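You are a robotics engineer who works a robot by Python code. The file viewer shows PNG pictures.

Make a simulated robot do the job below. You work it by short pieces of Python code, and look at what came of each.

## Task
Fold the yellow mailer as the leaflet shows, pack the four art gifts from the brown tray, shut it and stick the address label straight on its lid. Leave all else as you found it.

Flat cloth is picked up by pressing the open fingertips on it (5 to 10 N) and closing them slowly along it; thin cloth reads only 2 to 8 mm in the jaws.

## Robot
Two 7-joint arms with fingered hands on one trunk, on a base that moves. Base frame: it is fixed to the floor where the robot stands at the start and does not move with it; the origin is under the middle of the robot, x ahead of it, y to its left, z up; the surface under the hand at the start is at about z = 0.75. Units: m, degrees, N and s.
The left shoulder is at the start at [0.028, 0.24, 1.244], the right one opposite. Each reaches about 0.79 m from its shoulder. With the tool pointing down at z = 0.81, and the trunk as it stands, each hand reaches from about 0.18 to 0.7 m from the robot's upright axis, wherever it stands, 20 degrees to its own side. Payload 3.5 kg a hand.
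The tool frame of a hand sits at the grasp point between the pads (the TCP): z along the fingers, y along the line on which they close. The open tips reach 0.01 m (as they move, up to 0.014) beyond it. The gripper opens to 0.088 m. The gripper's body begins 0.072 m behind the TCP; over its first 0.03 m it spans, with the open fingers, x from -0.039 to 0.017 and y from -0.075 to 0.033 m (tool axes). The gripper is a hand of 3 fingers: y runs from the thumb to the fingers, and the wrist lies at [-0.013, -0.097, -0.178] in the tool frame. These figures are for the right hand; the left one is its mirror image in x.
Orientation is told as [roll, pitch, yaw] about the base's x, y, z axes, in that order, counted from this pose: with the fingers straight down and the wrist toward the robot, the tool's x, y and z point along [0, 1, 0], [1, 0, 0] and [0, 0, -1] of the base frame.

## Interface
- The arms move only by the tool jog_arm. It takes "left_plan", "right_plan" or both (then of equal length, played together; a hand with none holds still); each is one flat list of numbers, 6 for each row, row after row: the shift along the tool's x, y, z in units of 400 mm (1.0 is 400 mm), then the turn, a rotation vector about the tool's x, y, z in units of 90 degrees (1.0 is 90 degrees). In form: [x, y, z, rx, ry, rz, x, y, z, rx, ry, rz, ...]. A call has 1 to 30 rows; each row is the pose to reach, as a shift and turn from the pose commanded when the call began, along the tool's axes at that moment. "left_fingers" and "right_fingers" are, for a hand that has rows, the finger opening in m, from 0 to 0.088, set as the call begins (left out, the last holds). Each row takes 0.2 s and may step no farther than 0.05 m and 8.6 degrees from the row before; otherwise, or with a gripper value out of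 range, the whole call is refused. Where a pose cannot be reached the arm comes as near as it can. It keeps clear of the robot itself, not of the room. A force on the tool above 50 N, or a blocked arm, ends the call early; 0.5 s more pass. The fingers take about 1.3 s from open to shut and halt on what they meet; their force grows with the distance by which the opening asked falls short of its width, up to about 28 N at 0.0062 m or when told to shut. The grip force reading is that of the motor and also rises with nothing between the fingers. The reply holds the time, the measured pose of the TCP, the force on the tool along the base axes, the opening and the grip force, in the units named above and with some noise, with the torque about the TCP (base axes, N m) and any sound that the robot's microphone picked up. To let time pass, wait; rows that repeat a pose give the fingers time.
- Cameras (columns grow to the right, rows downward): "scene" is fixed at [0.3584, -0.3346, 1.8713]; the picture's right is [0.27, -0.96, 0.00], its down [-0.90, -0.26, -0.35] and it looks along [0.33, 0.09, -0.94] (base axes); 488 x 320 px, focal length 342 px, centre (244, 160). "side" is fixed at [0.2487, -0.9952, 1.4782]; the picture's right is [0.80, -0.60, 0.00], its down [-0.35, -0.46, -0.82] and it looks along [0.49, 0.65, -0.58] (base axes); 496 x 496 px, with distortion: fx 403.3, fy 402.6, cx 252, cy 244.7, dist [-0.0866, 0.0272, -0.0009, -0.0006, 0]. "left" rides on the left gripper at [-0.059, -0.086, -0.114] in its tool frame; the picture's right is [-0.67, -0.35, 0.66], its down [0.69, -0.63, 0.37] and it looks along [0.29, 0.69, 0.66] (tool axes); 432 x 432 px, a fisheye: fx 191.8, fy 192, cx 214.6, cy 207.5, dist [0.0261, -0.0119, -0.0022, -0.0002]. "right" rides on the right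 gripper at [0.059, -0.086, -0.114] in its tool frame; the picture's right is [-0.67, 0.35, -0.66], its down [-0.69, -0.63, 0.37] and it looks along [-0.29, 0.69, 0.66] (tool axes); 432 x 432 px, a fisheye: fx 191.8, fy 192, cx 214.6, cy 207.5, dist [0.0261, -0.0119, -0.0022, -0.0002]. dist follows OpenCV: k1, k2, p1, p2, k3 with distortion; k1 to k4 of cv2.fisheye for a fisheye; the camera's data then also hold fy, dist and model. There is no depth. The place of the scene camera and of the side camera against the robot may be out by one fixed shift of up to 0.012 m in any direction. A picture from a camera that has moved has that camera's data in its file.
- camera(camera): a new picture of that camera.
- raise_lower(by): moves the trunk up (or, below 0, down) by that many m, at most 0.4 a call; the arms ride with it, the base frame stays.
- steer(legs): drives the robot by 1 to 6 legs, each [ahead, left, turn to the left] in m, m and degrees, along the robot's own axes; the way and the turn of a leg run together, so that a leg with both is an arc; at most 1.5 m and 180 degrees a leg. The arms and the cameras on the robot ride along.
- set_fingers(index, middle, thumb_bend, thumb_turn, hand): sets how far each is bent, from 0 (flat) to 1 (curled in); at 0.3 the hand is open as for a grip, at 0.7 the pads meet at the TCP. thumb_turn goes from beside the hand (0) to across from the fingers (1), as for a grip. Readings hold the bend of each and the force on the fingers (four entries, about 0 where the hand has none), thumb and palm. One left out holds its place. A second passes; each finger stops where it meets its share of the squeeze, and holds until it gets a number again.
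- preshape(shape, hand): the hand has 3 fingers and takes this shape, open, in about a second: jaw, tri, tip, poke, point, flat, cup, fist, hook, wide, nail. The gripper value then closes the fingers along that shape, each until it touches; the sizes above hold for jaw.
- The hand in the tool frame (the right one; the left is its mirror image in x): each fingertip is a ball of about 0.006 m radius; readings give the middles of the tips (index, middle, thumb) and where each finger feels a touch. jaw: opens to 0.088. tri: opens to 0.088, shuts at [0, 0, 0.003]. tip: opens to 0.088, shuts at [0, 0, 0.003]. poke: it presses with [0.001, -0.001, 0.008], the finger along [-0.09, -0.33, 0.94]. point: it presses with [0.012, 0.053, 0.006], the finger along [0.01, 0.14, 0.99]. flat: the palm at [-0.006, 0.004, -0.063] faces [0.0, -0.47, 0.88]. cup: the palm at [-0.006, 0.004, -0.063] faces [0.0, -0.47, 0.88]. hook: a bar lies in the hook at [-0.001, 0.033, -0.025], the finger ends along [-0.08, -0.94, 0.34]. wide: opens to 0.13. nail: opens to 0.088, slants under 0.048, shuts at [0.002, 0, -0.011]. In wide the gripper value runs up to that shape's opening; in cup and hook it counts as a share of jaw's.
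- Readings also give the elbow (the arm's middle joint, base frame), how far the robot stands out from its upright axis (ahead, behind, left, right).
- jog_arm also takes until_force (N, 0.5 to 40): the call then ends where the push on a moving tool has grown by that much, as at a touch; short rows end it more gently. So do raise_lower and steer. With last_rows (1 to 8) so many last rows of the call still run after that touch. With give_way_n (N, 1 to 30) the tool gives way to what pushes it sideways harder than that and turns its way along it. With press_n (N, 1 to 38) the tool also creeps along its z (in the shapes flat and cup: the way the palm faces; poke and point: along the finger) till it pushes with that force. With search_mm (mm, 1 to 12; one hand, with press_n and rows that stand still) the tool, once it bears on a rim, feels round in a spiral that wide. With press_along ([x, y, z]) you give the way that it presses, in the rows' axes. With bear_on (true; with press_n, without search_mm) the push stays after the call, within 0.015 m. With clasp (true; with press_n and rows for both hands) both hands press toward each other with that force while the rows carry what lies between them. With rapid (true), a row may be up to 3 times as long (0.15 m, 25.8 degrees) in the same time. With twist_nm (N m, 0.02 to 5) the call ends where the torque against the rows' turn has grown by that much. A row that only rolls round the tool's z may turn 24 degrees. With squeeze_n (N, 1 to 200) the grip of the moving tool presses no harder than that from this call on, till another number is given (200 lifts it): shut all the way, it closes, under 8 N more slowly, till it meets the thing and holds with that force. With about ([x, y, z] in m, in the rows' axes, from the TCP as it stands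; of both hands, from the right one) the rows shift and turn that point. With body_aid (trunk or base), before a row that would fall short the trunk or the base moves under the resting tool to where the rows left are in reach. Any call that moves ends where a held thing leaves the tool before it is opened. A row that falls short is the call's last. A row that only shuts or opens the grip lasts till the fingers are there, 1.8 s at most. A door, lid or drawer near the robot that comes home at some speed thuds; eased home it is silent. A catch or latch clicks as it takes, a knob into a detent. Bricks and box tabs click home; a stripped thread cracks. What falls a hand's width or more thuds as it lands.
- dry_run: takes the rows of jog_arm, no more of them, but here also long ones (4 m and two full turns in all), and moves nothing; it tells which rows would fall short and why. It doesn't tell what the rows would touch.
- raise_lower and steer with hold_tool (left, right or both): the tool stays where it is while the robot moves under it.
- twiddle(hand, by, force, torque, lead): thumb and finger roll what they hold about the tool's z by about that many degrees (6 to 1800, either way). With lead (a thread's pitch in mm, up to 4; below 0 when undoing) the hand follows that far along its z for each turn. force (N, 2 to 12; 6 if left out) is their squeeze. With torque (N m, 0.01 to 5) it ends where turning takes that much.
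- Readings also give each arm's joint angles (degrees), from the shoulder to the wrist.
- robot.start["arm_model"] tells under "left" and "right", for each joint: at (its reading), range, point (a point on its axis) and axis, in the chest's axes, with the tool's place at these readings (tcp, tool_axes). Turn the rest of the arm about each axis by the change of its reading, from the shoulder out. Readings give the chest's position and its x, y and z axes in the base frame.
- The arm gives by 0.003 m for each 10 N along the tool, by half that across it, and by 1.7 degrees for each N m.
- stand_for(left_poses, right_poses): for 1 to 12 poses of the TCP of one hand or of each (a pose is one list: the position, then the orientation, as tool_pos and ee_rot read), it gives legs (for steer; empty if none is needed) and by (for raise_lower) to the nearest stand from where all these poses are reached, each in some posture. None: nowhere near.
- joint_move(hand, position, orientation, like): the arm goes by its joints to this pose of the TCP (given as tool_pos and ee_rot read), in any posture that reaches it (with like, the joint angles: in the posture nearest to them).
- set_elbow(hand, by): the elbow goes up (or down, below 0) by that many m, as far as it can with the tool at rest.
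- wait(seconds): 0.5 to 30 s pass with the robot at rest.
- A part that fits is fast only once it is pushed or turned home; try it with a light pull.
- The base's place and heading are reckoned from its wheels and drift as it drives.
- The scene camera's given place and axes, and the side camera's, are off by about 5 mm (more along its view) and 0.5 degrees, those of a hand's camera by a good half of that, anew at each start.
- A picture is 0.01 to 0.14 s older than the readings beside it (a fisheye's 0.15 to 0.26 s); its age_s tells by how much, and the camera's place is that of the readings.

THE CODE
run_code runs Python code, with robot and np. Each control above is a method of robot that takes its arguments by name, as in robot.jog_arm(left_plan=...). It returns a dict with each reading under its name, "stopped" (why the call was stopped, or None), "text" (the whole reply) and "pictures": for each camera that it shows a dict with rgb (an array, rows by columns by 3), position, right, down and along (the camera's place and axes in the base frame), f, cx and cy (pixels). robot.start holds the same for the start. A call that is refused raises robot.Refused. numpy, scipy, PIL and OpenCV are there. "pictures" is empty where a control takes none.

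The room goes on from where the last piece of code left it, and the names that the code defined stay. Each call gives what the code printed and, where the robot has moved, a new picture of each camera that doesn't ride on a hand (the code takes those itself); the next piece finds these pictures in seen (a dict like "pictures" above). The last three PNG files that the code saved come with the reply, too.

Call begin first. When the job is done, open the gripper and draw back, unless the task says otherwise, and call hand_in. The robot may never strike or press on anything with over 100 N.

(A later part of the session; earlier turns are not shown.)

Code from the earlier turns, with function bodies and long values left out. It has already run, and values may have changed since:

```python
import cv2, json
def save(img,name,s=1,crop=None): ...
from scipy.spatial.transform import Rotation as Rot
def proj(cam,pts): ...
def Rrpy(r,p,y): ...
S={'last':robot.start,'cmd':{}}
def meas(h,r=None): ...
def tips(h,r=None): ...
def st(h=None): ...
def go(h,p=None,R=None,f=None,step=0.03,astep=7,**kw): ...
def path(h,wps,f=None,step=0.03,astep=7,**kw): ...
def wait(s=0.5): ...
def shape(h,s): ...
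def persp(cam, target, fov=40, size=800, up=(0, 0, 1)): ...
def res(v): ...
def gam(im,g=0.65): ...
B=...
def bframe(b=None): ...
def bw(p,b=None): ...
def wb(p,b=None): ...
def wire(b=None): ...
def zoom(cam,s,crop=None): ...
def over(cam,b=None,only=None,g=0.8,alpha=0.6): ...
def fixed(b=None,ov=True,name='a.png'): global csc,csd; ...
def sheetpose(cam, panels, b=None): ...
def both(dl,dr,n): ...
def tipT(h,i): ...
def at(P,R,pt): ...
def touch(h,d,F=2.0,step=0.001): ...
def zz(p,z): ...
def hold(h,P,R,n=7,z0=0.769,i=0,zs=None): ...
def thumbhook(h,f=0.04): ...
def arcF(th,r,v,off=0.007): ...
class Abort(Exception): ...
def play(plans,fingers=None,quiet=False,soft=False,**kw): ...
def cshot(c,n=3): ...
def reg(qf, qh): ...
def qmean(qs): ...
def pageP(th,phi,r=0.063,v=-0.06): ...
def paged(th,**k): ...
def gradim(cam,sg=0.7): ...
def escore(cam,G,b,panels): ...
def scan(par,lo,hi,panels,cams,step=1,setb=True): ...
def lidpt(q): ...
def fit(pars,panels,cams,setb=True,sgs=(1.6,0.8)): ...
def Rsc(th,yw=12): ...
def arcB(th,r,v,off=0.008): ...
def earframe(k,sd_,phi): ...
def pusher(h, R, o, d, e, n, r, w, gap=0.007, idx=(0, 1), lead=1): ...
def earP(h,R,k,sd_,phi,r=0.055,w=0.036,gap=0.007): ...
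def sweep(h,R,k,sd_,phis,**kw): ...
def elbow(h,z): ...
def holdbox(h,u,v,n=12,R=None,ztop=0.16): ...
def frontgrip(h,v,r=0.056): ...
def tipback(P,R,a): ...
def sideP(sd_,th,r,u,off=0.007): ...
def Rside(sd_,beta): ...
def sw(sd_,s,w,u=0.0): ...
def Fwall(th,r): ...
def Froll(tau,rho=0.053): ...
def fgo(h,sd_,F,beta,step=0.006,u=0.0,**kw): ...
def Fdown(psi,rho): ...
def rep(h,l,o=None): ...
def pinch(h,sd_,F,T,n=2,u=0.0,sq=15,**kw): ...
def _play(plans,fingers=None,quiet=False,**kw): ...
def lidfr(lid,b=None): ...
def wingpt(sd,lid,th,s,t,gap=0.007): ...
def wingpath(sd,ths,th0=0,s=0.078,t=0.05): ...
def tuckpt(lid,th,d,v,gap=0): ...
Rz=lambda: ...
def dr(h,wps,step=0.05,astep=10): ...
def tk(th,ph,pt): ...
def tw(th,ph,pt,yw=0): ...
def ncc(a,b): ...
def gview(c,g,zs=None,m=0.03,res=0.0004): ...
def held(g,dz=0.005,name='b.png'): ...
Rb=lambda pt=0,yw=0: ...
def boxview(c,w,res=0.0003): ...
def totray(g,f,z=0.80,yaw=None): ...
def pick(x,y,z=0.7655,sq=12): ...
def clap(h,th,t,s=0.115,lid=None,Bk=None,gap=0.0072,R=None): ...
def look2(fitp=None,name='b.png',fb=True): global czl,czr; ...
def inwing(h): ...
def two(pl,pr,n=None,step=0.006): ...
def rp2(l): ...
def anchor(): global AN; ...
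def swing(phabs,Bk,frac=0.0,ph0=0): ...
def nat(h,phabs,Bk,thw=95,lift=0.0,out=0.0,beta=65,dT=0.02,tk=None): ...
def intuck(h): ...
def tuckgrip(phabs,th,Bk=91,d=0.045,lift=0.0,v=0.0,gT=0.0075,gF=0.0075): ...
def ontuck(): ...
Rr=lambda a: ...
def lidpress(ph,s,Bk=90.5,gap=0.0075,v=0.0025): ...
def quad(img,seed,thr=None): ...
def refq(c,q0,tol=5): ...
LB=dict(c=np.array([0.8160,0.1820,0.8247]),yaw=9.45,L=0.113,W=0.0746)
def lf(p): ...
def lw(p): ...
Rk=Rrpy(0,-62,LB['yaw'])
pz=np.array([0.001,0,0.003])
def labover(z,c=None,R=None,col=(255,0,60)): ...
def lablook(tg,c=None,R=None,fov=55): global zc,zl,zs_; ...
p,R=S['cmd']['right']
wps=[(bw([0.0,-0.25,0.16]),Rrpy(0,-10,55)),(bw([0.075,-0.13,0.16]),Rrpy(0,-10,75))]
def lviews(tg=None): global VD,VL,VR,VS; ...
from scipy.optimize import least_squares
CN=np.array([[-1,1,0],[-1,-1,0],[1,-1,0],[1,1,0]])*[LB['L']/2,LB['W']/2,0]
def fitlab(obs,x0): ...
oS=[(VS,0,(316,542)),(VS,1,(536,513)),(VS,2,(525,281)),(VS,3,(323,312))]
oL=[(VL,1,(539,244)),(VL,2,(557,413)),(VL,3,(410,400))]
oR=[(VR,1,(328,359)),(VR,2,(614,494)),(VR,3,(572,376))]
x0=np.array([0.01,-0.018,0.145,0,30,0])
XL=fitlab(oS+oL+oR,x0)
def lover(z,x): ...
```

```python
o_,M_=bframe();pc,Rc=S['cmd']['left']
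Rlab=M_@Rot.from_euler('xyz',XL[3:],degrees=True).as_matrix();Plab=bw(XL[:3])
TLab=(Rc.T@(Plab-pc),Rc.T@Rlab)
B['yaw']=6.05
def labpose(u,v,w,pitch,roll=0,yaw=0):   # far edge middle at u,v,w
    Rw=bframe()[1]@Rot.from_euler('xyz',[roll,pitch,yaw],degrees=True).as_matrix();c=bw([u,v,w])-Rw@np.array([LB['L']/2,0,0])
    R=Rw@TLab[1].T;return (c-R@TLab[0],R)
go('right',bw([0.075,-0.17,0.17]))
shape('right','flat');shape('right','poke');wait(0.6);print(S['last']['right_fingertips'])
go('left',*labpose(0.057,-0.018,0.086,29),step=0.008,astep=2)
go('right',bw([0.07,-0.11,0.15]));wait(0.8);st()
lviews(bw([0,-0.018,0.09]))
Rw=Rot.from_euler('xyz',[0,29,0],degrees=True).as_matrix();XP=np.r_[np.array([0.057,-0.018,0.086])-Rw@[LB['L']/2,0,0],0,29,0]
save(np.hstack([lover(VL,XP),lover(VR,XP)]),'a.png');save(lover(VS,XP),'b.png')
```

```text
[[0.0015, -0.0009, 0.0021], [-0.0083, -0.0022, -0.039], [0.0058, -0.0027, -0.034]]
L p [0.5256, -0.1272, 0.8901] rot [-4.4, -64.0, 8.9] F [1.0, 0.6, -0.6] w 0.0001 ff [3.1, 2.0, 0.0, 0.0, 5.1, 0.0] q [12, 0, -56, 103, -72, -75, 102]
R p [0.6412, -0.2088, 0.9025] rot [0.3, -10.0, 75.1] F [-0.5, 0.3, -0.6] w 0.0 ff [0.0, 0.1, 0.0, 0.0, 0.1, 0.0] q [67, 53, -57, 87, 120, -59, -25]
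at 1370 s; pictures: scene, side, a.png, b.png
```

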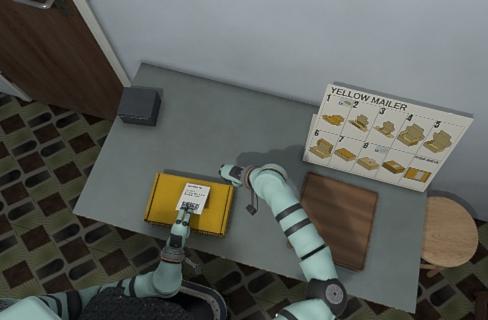

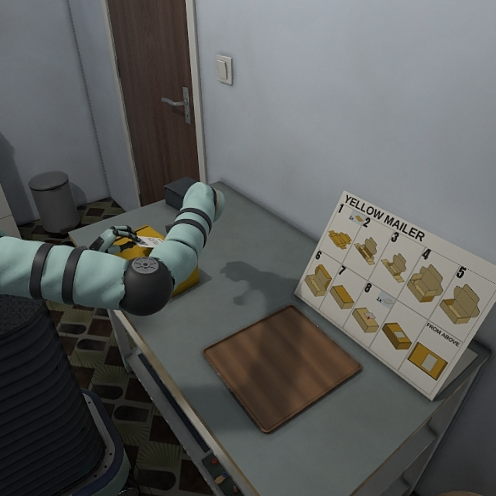

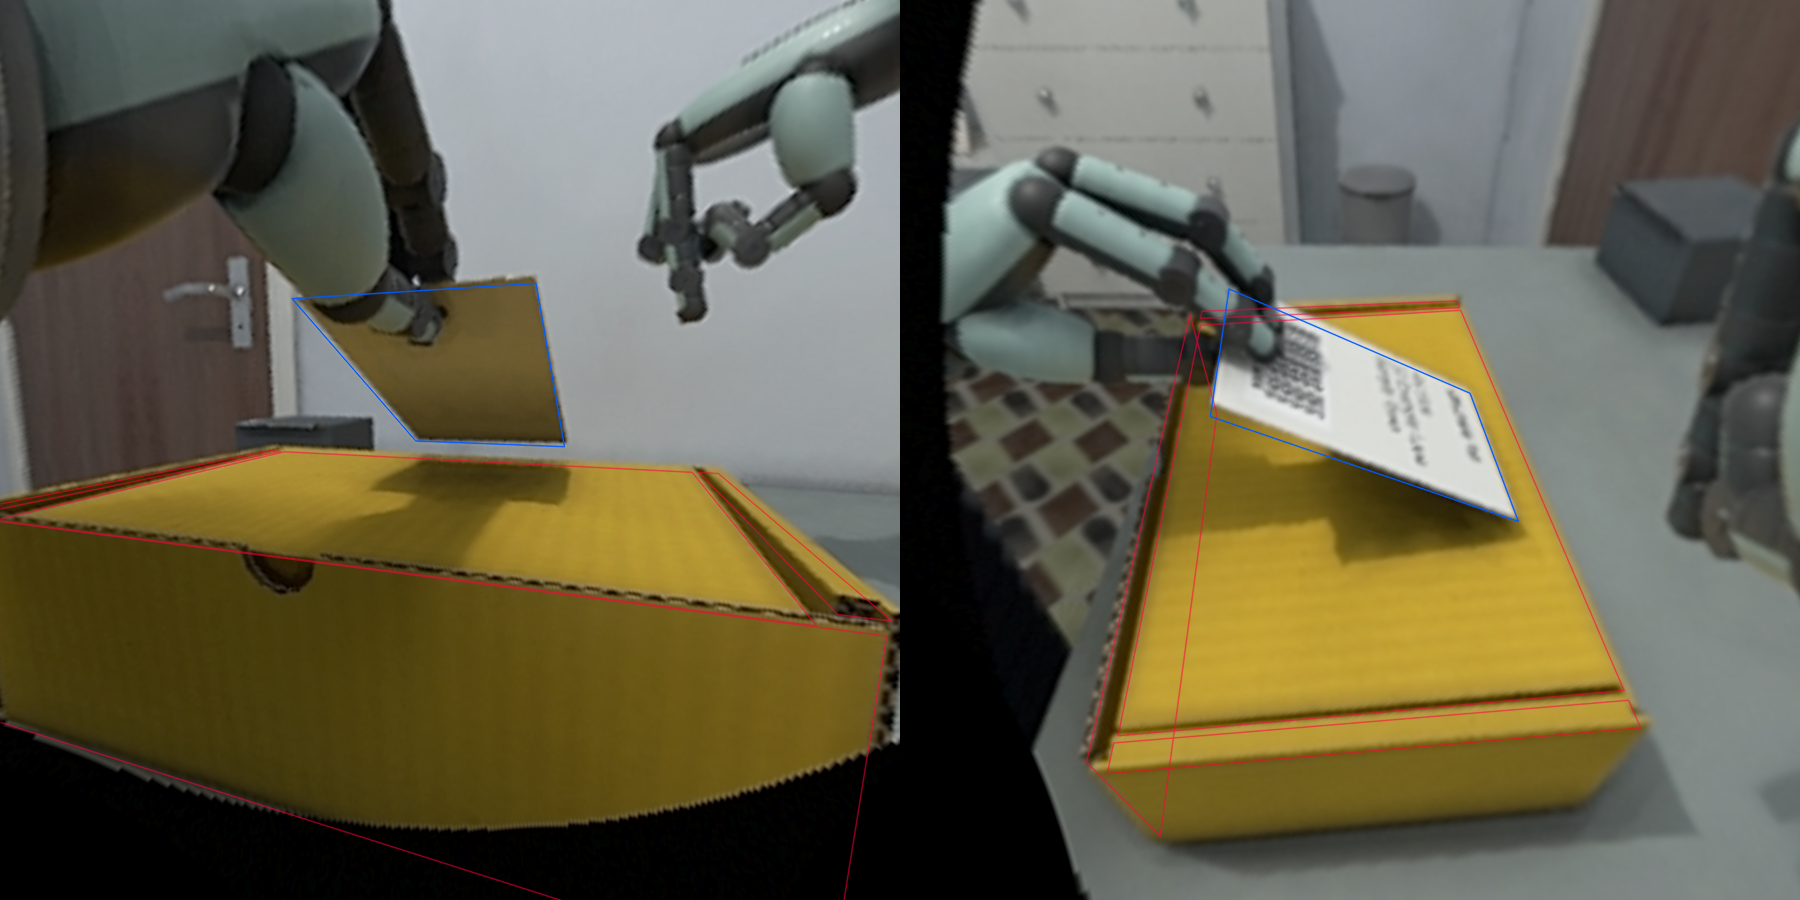

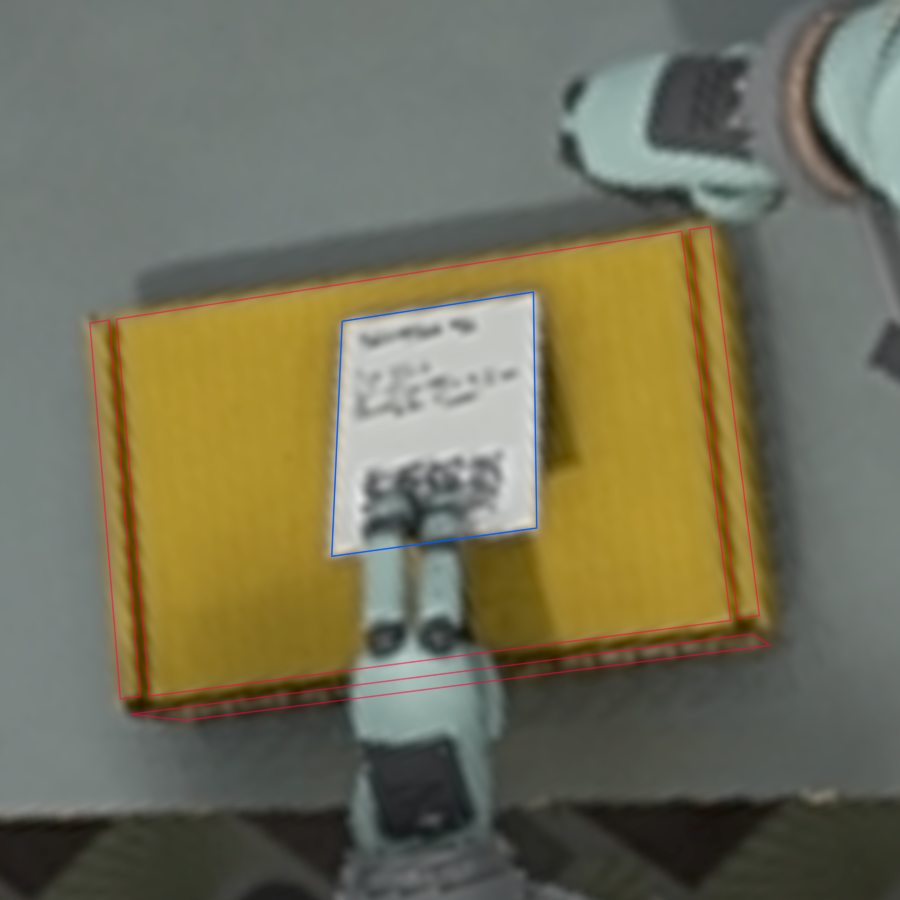

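```python
wait(0.5);st()
print(wb(tips('left')),wb(tips('right')))
lviews()
def curlab():
    p,R=meas('left');c=p+R@TLab[0];Rw=R@TLab[1]
    return np.r_[wb(c),Rot.from_matrix(bframe()[1].T@Rw).as_euler('xyz',degrees=True)]
x=curlab();print(x)
save(np.hstack([lover(VL,x),lover(VR,x)]),'a.png');save(np.hstack([lover(VS,x),lover(VD,x)]),'b.png')
```

```text
L p [0.5256, -0.1272, 0.8901] rot [-4.4, -64.0, 8.9] F [-0.5, -1.1, -0.2] w 0.0001 ff [3.1, 2.0, 0.0, 0.0, 5.1, 0.1] q [12, 0, -56, 103, -72, -75, 102]
R p [0.6412, -0.2088, 0.9025] rot [0.3, -10.0, 75.1] F [0.1, 0.6, -0.3] w 0.0 ff [0.0, 0.1, 0.0, 0.0, 0.0, 0.0] q [67, 53, -57, 87, 120, -59, -25]
[[-0.03211798 -0.02183056  0.14092883]
 [-0.03036285 -0.00683801  0.14137918]
 [-0.03565397 -0.01617044  0.13461458]] [[ 0.06923703 -0.10843891  0.14866314]
 [ 0.07549464 -0.1209481   0.18898215]
 [ 0.0622636  -0.11572942  0.18471657]]
[ 4.75778005e-03 -1.66503118e-02  1.12682242e-01  3.83787802e-01
  2.90861736e+01 -4.62466587e-01]
at 1371 s; pictures: scene, side, a.png, b.png
```

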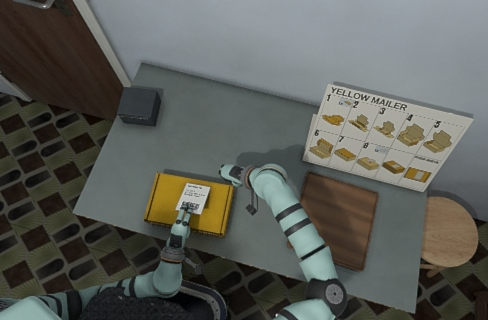

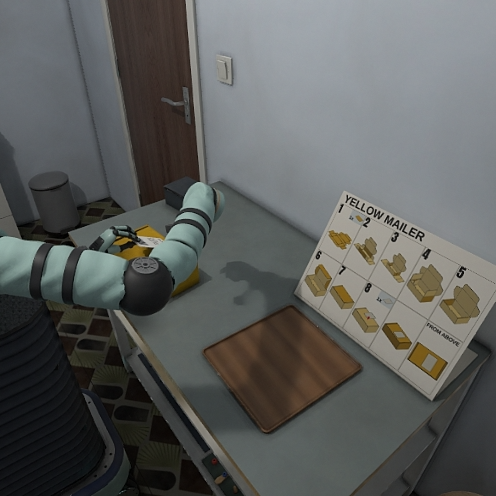

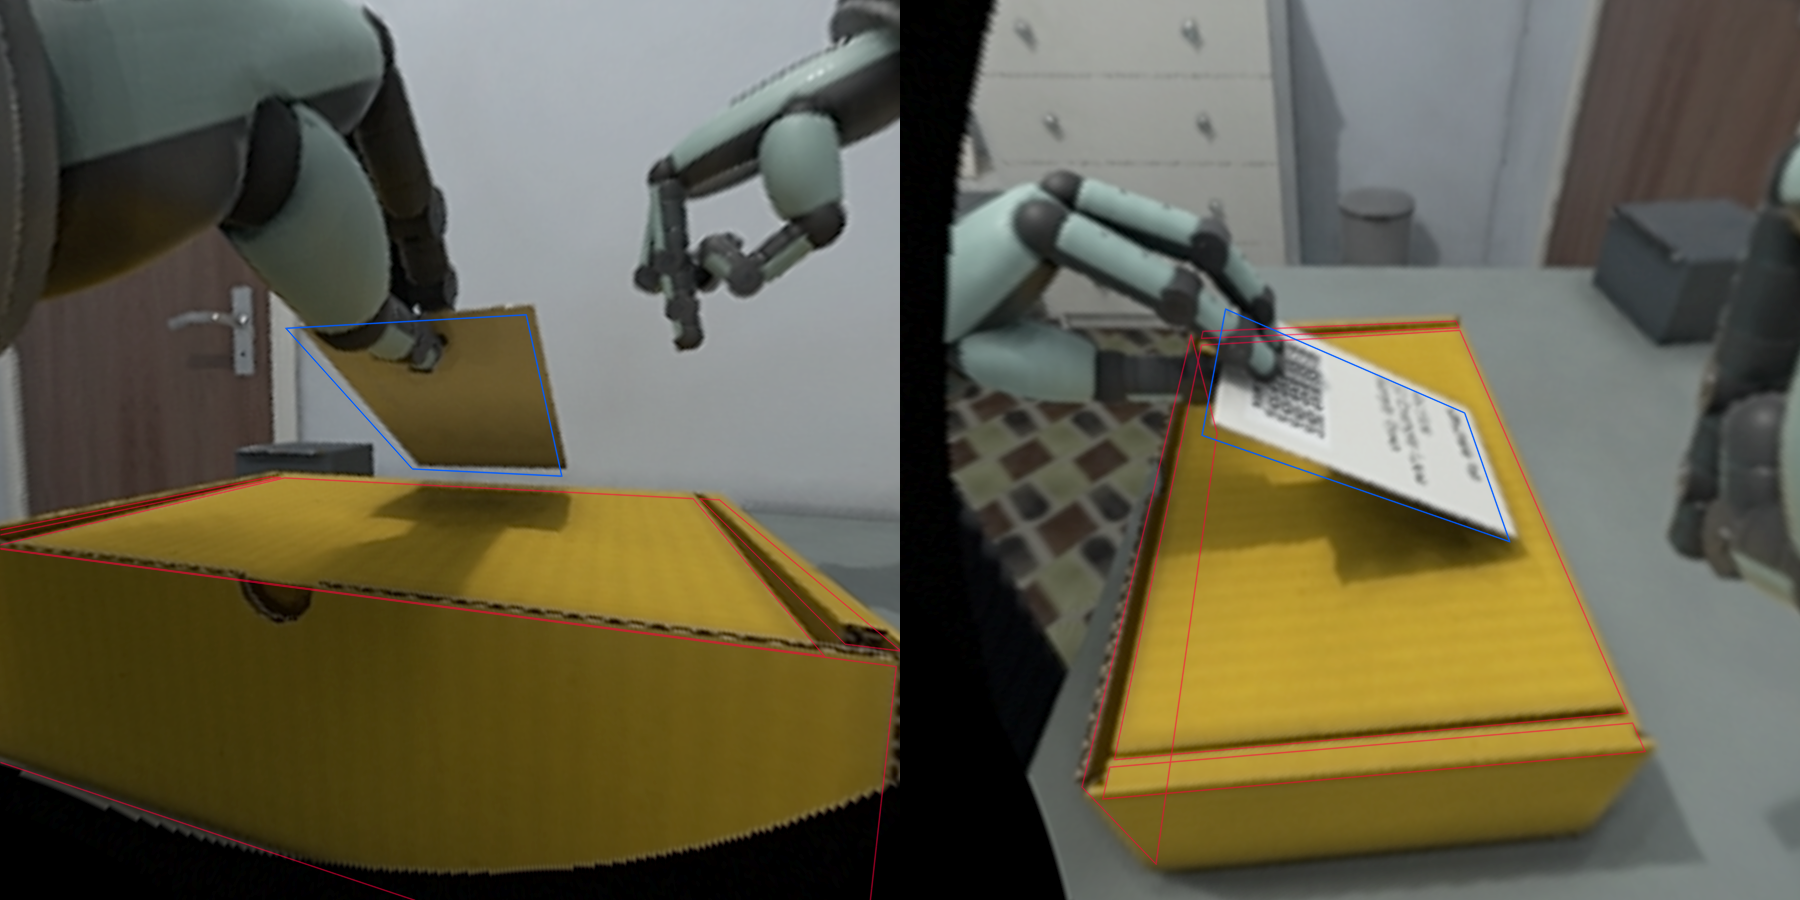

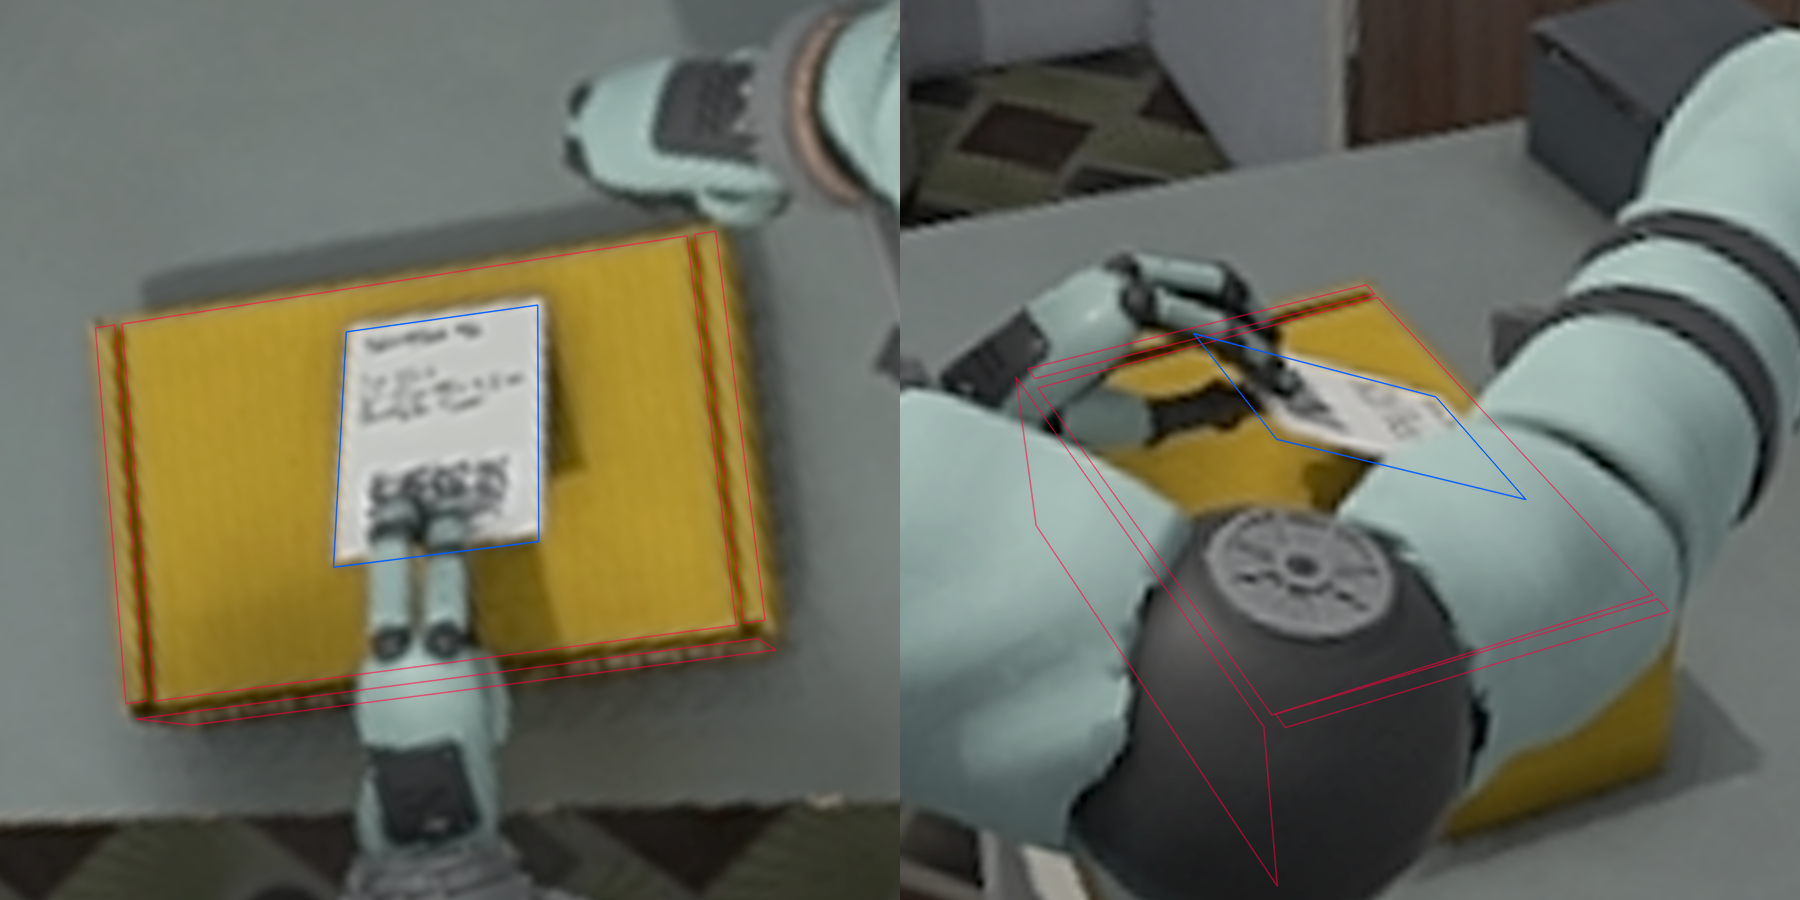

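```python
print(wb(S['cmd']['left'][0]),wb(meas('left')[0]))
go('left',*labpose(0.057,-0.018,0.079,29),step=0.002,quiet=True);rp2('a')
go('left',*labpose(0.057,-0.018,0.0755,29),step=0.001,quiet=True);rp2('b')
wait(0.5);rp2('c')
lviews();x=curlab();print(x)
save(np.hstack([lover(VL,x),lover(VR,x)]),'a.png');save(np.hstack([VL['rgb'],VR['rgb']]),'b.png')
```

```text
[-0.03450958 -0.01776036  0.13949059] [-0.03560969 -0.01623731  0.1386    ]
a L [3.3, 2.0, 0.0, 0.0, 5.0] [-0.3  0.  -0.4] R [0.0, 0.1, 0.0, 0.0, 0.0] [ 0.1  0.2 -0.7] 
b L [3.1, 2.0, 0.1, 0.1, 5.2] [0.3 0.1 0.7] R [0.1, 0.1, 0.1, 0.0, 0.0] [ 1.  -0.5  0.2] 
c L [3.1, 2.1, 0.0, 0.0, 5.0] [0.5 0.5 0.2] R [0.0, 0.0, 0.0, 0.0, 0.0] [-0.5  0.4  0. ] 
[ 6.77825954e-03 -1.65627753e-02  1.02482242e-01  3.83787802e-01
  2.90861736e+01 -4.62466587e-01]
at 1374 s; pictures: scene, side, a.png, b.png
```

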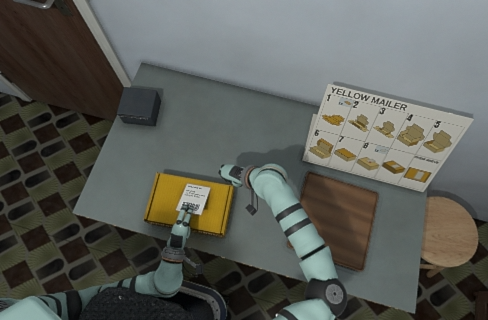

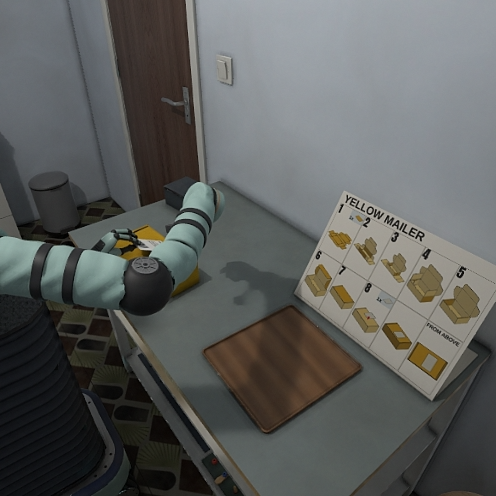

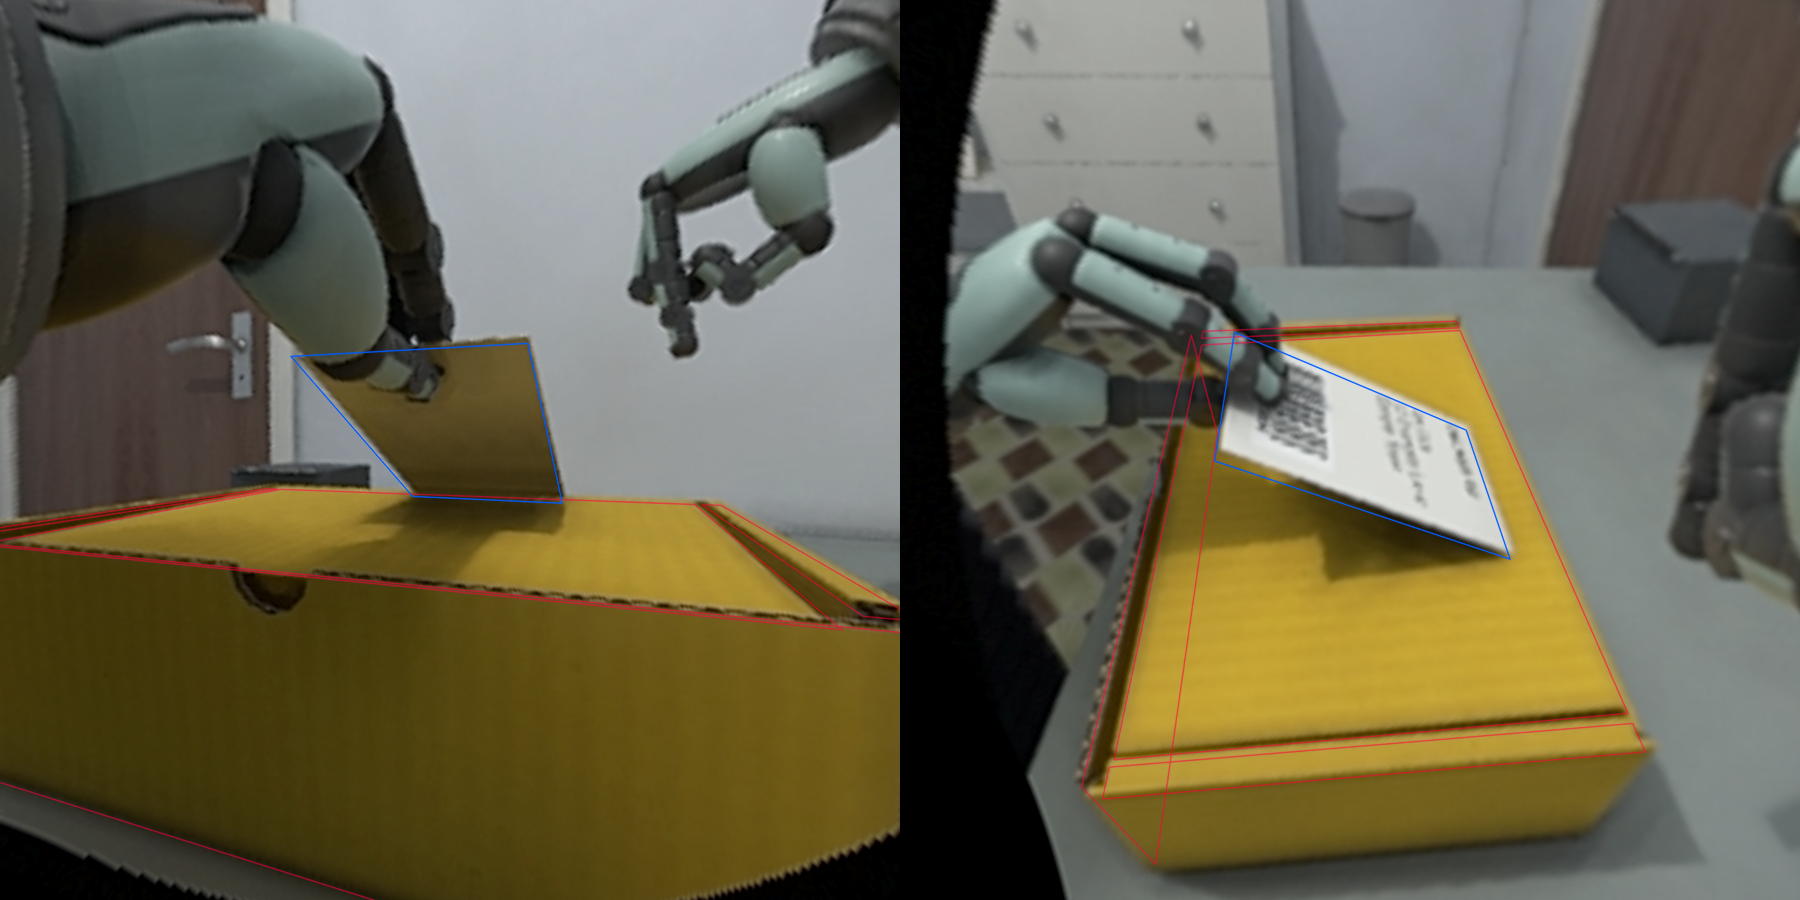

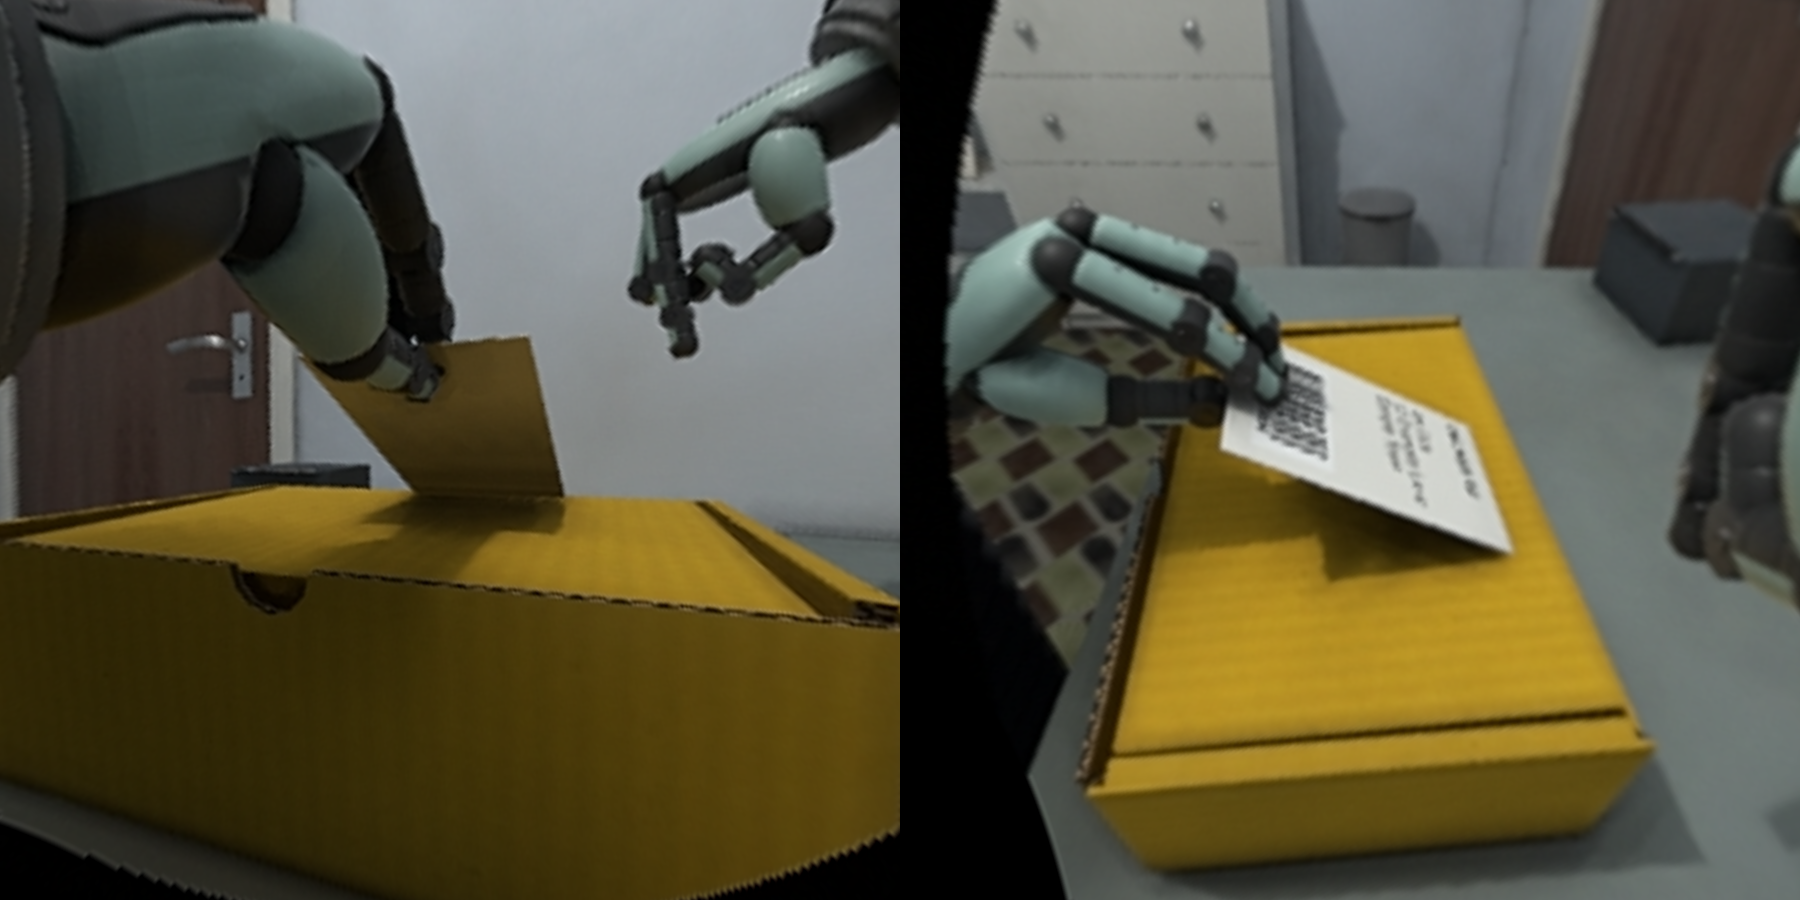

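```python
T=wb(tips('left'));Pm=(T[2]+(T[0]+T[1])/2)/2;print(T,Pm)
pc,Rc=S['cmd']['left'];E=np.array([0.0575,Pm[1],0.0745])
off=wb(pc)-Pm
rad=np.hypot(Pm[0]-E[0],Pm[2]-E[2]);a0=np.degrees(np.arctan2(Pm[2]-E[2],E[0]-Pm[0]));print(rad,a0,off)
go('left',pc+np.array([0,0,-0.0015]),Rc,step=0.001,quiet=True)
rad=np.hypot(Pm[0]-E[0],Pm[2]-0.0015-E[2]);a0=np.degrees(np.arctan2(Pm[2]-0.0015-E[2],E[0]-Pm[0]));print(rad,a0)
def arcp(a): return bw(np.array([E[0]-rad*np.cos(np.radians(a)),Pm[1],E[2]+rad*np.sin(np.radians(a))])+off)
for a1 in (26,22):
    path('left',[(arcp(a),Rc) for a in np.linspace(a0,a1,6)[1:]],step=0.003,quiet=True);a0=a1;rp2(str(a1))
wait(0.5);rp2('w')
lviews(bw([0,-0.018,0.09]))
def lab_at(a,u=0.0575,v=-0.017,w=0.0755): return np.array([u-0.057*np.cos(np.radians(a)),v,w+0.057*np.sin(np.radians(a)),0,a,0])
x=lab_at(22)
save(np.hstack([lover(VL,x),lover(VR,x)]),'a.png');save(np.hstack([lover(VS,x),VD['rgb']]),'b.png')
```

```text
[[-0.0300975  -0.02174303  0.13072883]
 [-0.02834237 -0.00675047  0.13117918]
 [-0.03363349 -0.0160829   0.12441458]] [-0.03142671 -0.01516482  0.12768429]
0.10361722327457523 30.882328597061786 [-0.00183535 -0.00272775  0.0013063 ]
0.10285536484431256 30.165197493438814
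26 L [3.1, 2.1, 0.0, 0.0, 5.0] [-0.9  1.1  0.7] R [0.0, 0.0, 0.1, 0.0, 0.0] [ 0.7 -0.4 -0.7] 
22 L [3.1, 2.2, 0.0, 0.0, 5.2] [ 0.5 -0.6  0.4] R [0.0, 0.0, 0.0, 0.1, 0.0] [-0.4  0.5 -0.4] 
w L [3.1, 2.2, 0.0, 0.0, 5.1] [ 0.4 -0.1  0.2] R [0.0, 0.1, 0.0, 0.0, 0.1] [-0.4  0.2  0. ]
at 1378 s; pictures: scene, side, a.png, b.png
```

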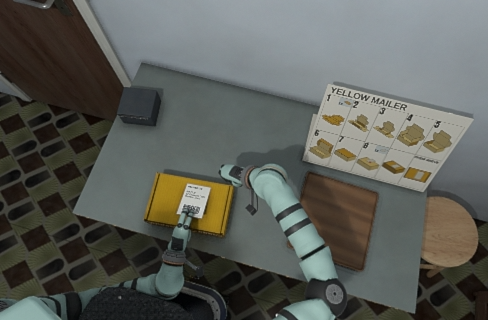

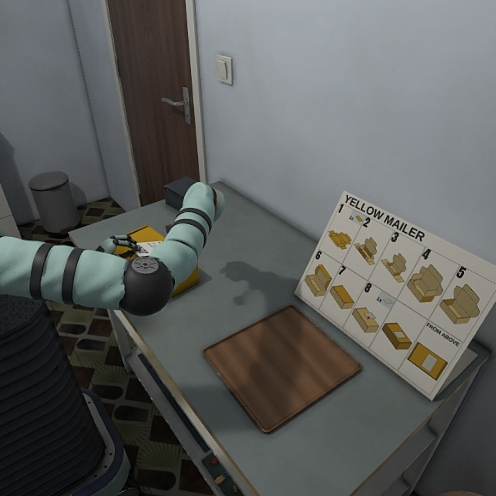

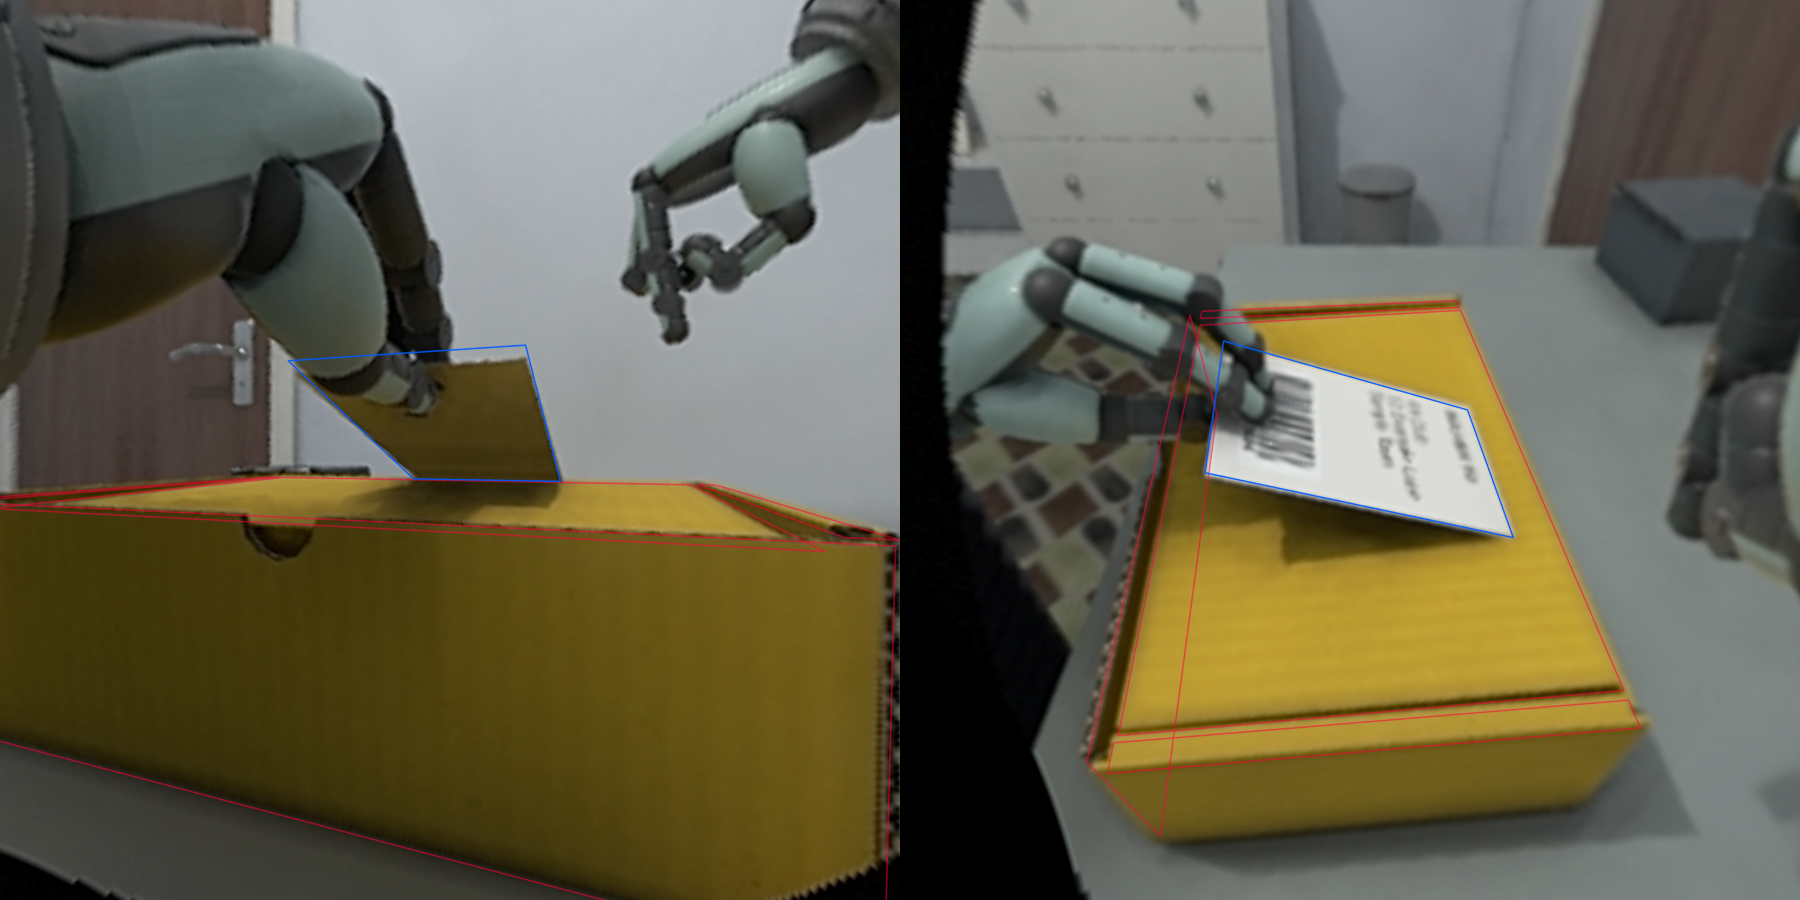

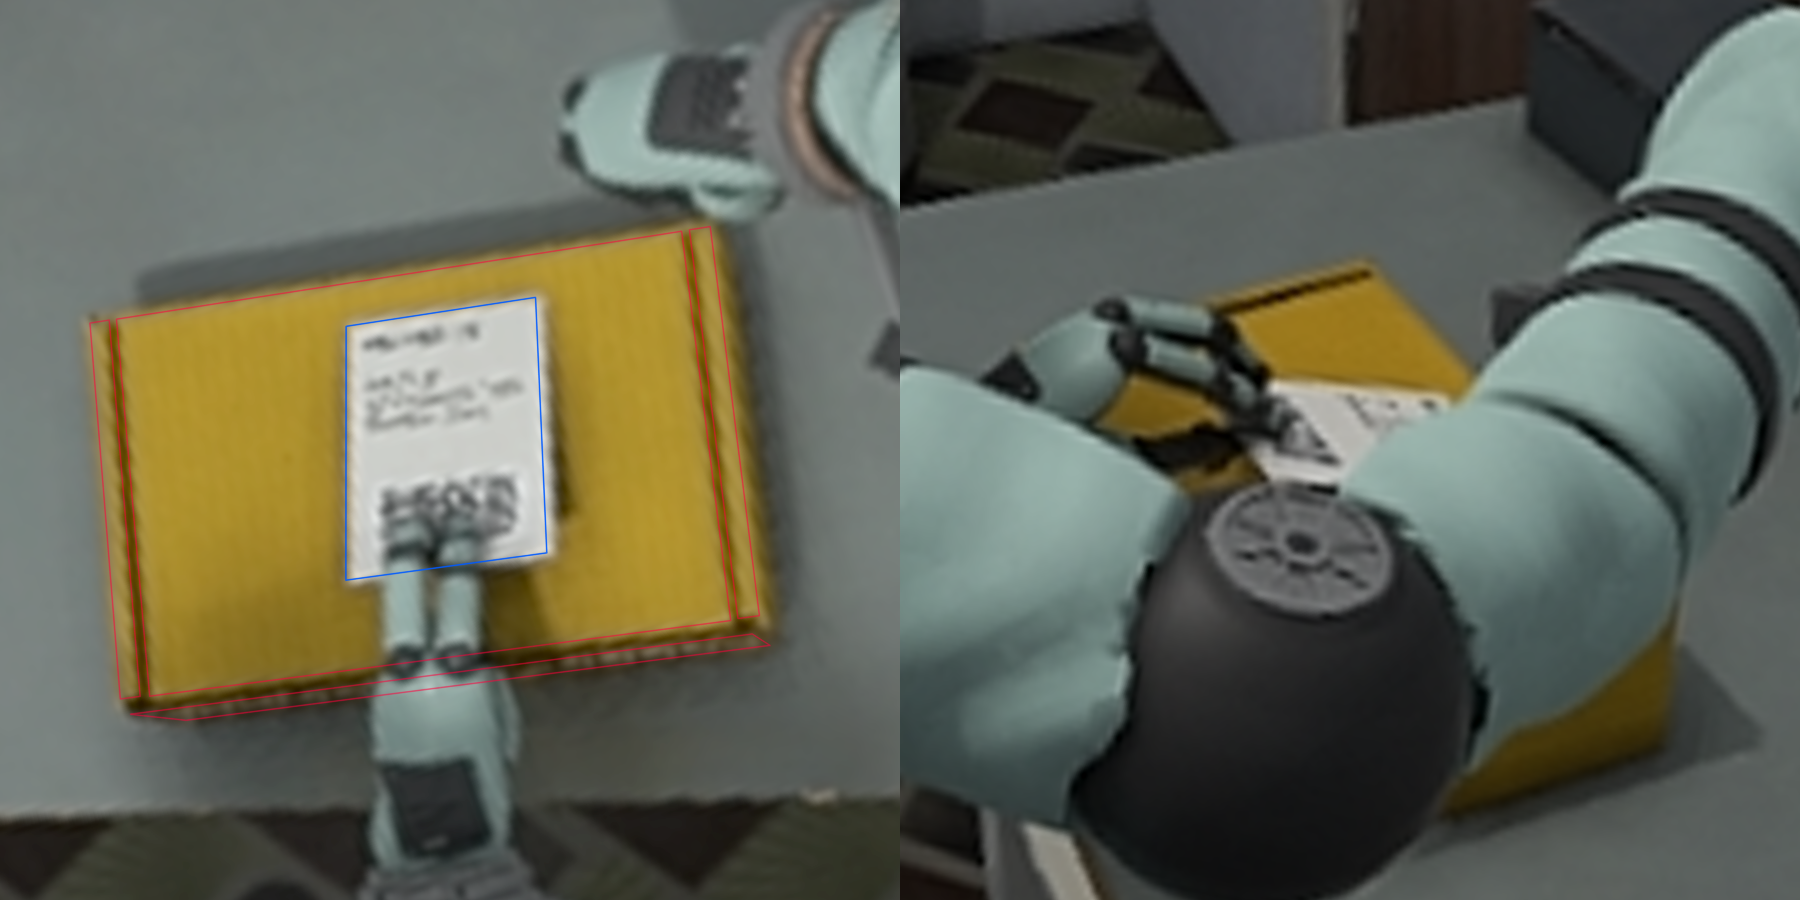

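```python
for a1 in (18.5,15):
    path('left',[(arcp(a),Rc) for a in np.linspace(a0,a1,6)[1:]],step=0.003,quiet=True);a0=a1;rp2(str(a1))
wait(0.5);rp2('w');print(wb(tips('left')))
lviews(bw([0,-0.018,0.085]))
x=lab_at(14.3,v=-0.018)
save(np.hstack([lover(VL,x),lover(VR,x)]),'a.png');save(np.hstack([lover(VS,x),VD['rgb']]),'b.png')
```

```text
18.5 L [3.1, 2.2, 0.0, 0.0, 5.3] [ 0.1 -0.5  0.7] R [0.1, 0.0, 0.0, 0.0, 0.0] [-0.1  0.4 -0.3] 
15 L [3.4, 2.4, 0.0, 0.0, 5.4] [-0.  -0.1 -0.4] R [0.0, 0.0, 0.1, 0.0, 0.1] [-0.3  0.6  0.3] 
w L [3.3, 2.3, 0.0, 0.0, 5.5] [-0.7  0.1  0.3] R [0.0, 0.1, 0.1, 0.1, 0.0] [-0.2  0.3  0.5] 
[[-0.04087628 -0.02381854  0.10292883]
 [-0.03912116 -0.00882599  0.10337918]
 [-0.04441227 -0.01815842  0.09661458]]
at 1381 s; pictures: scene, side, a.png, b.png
```

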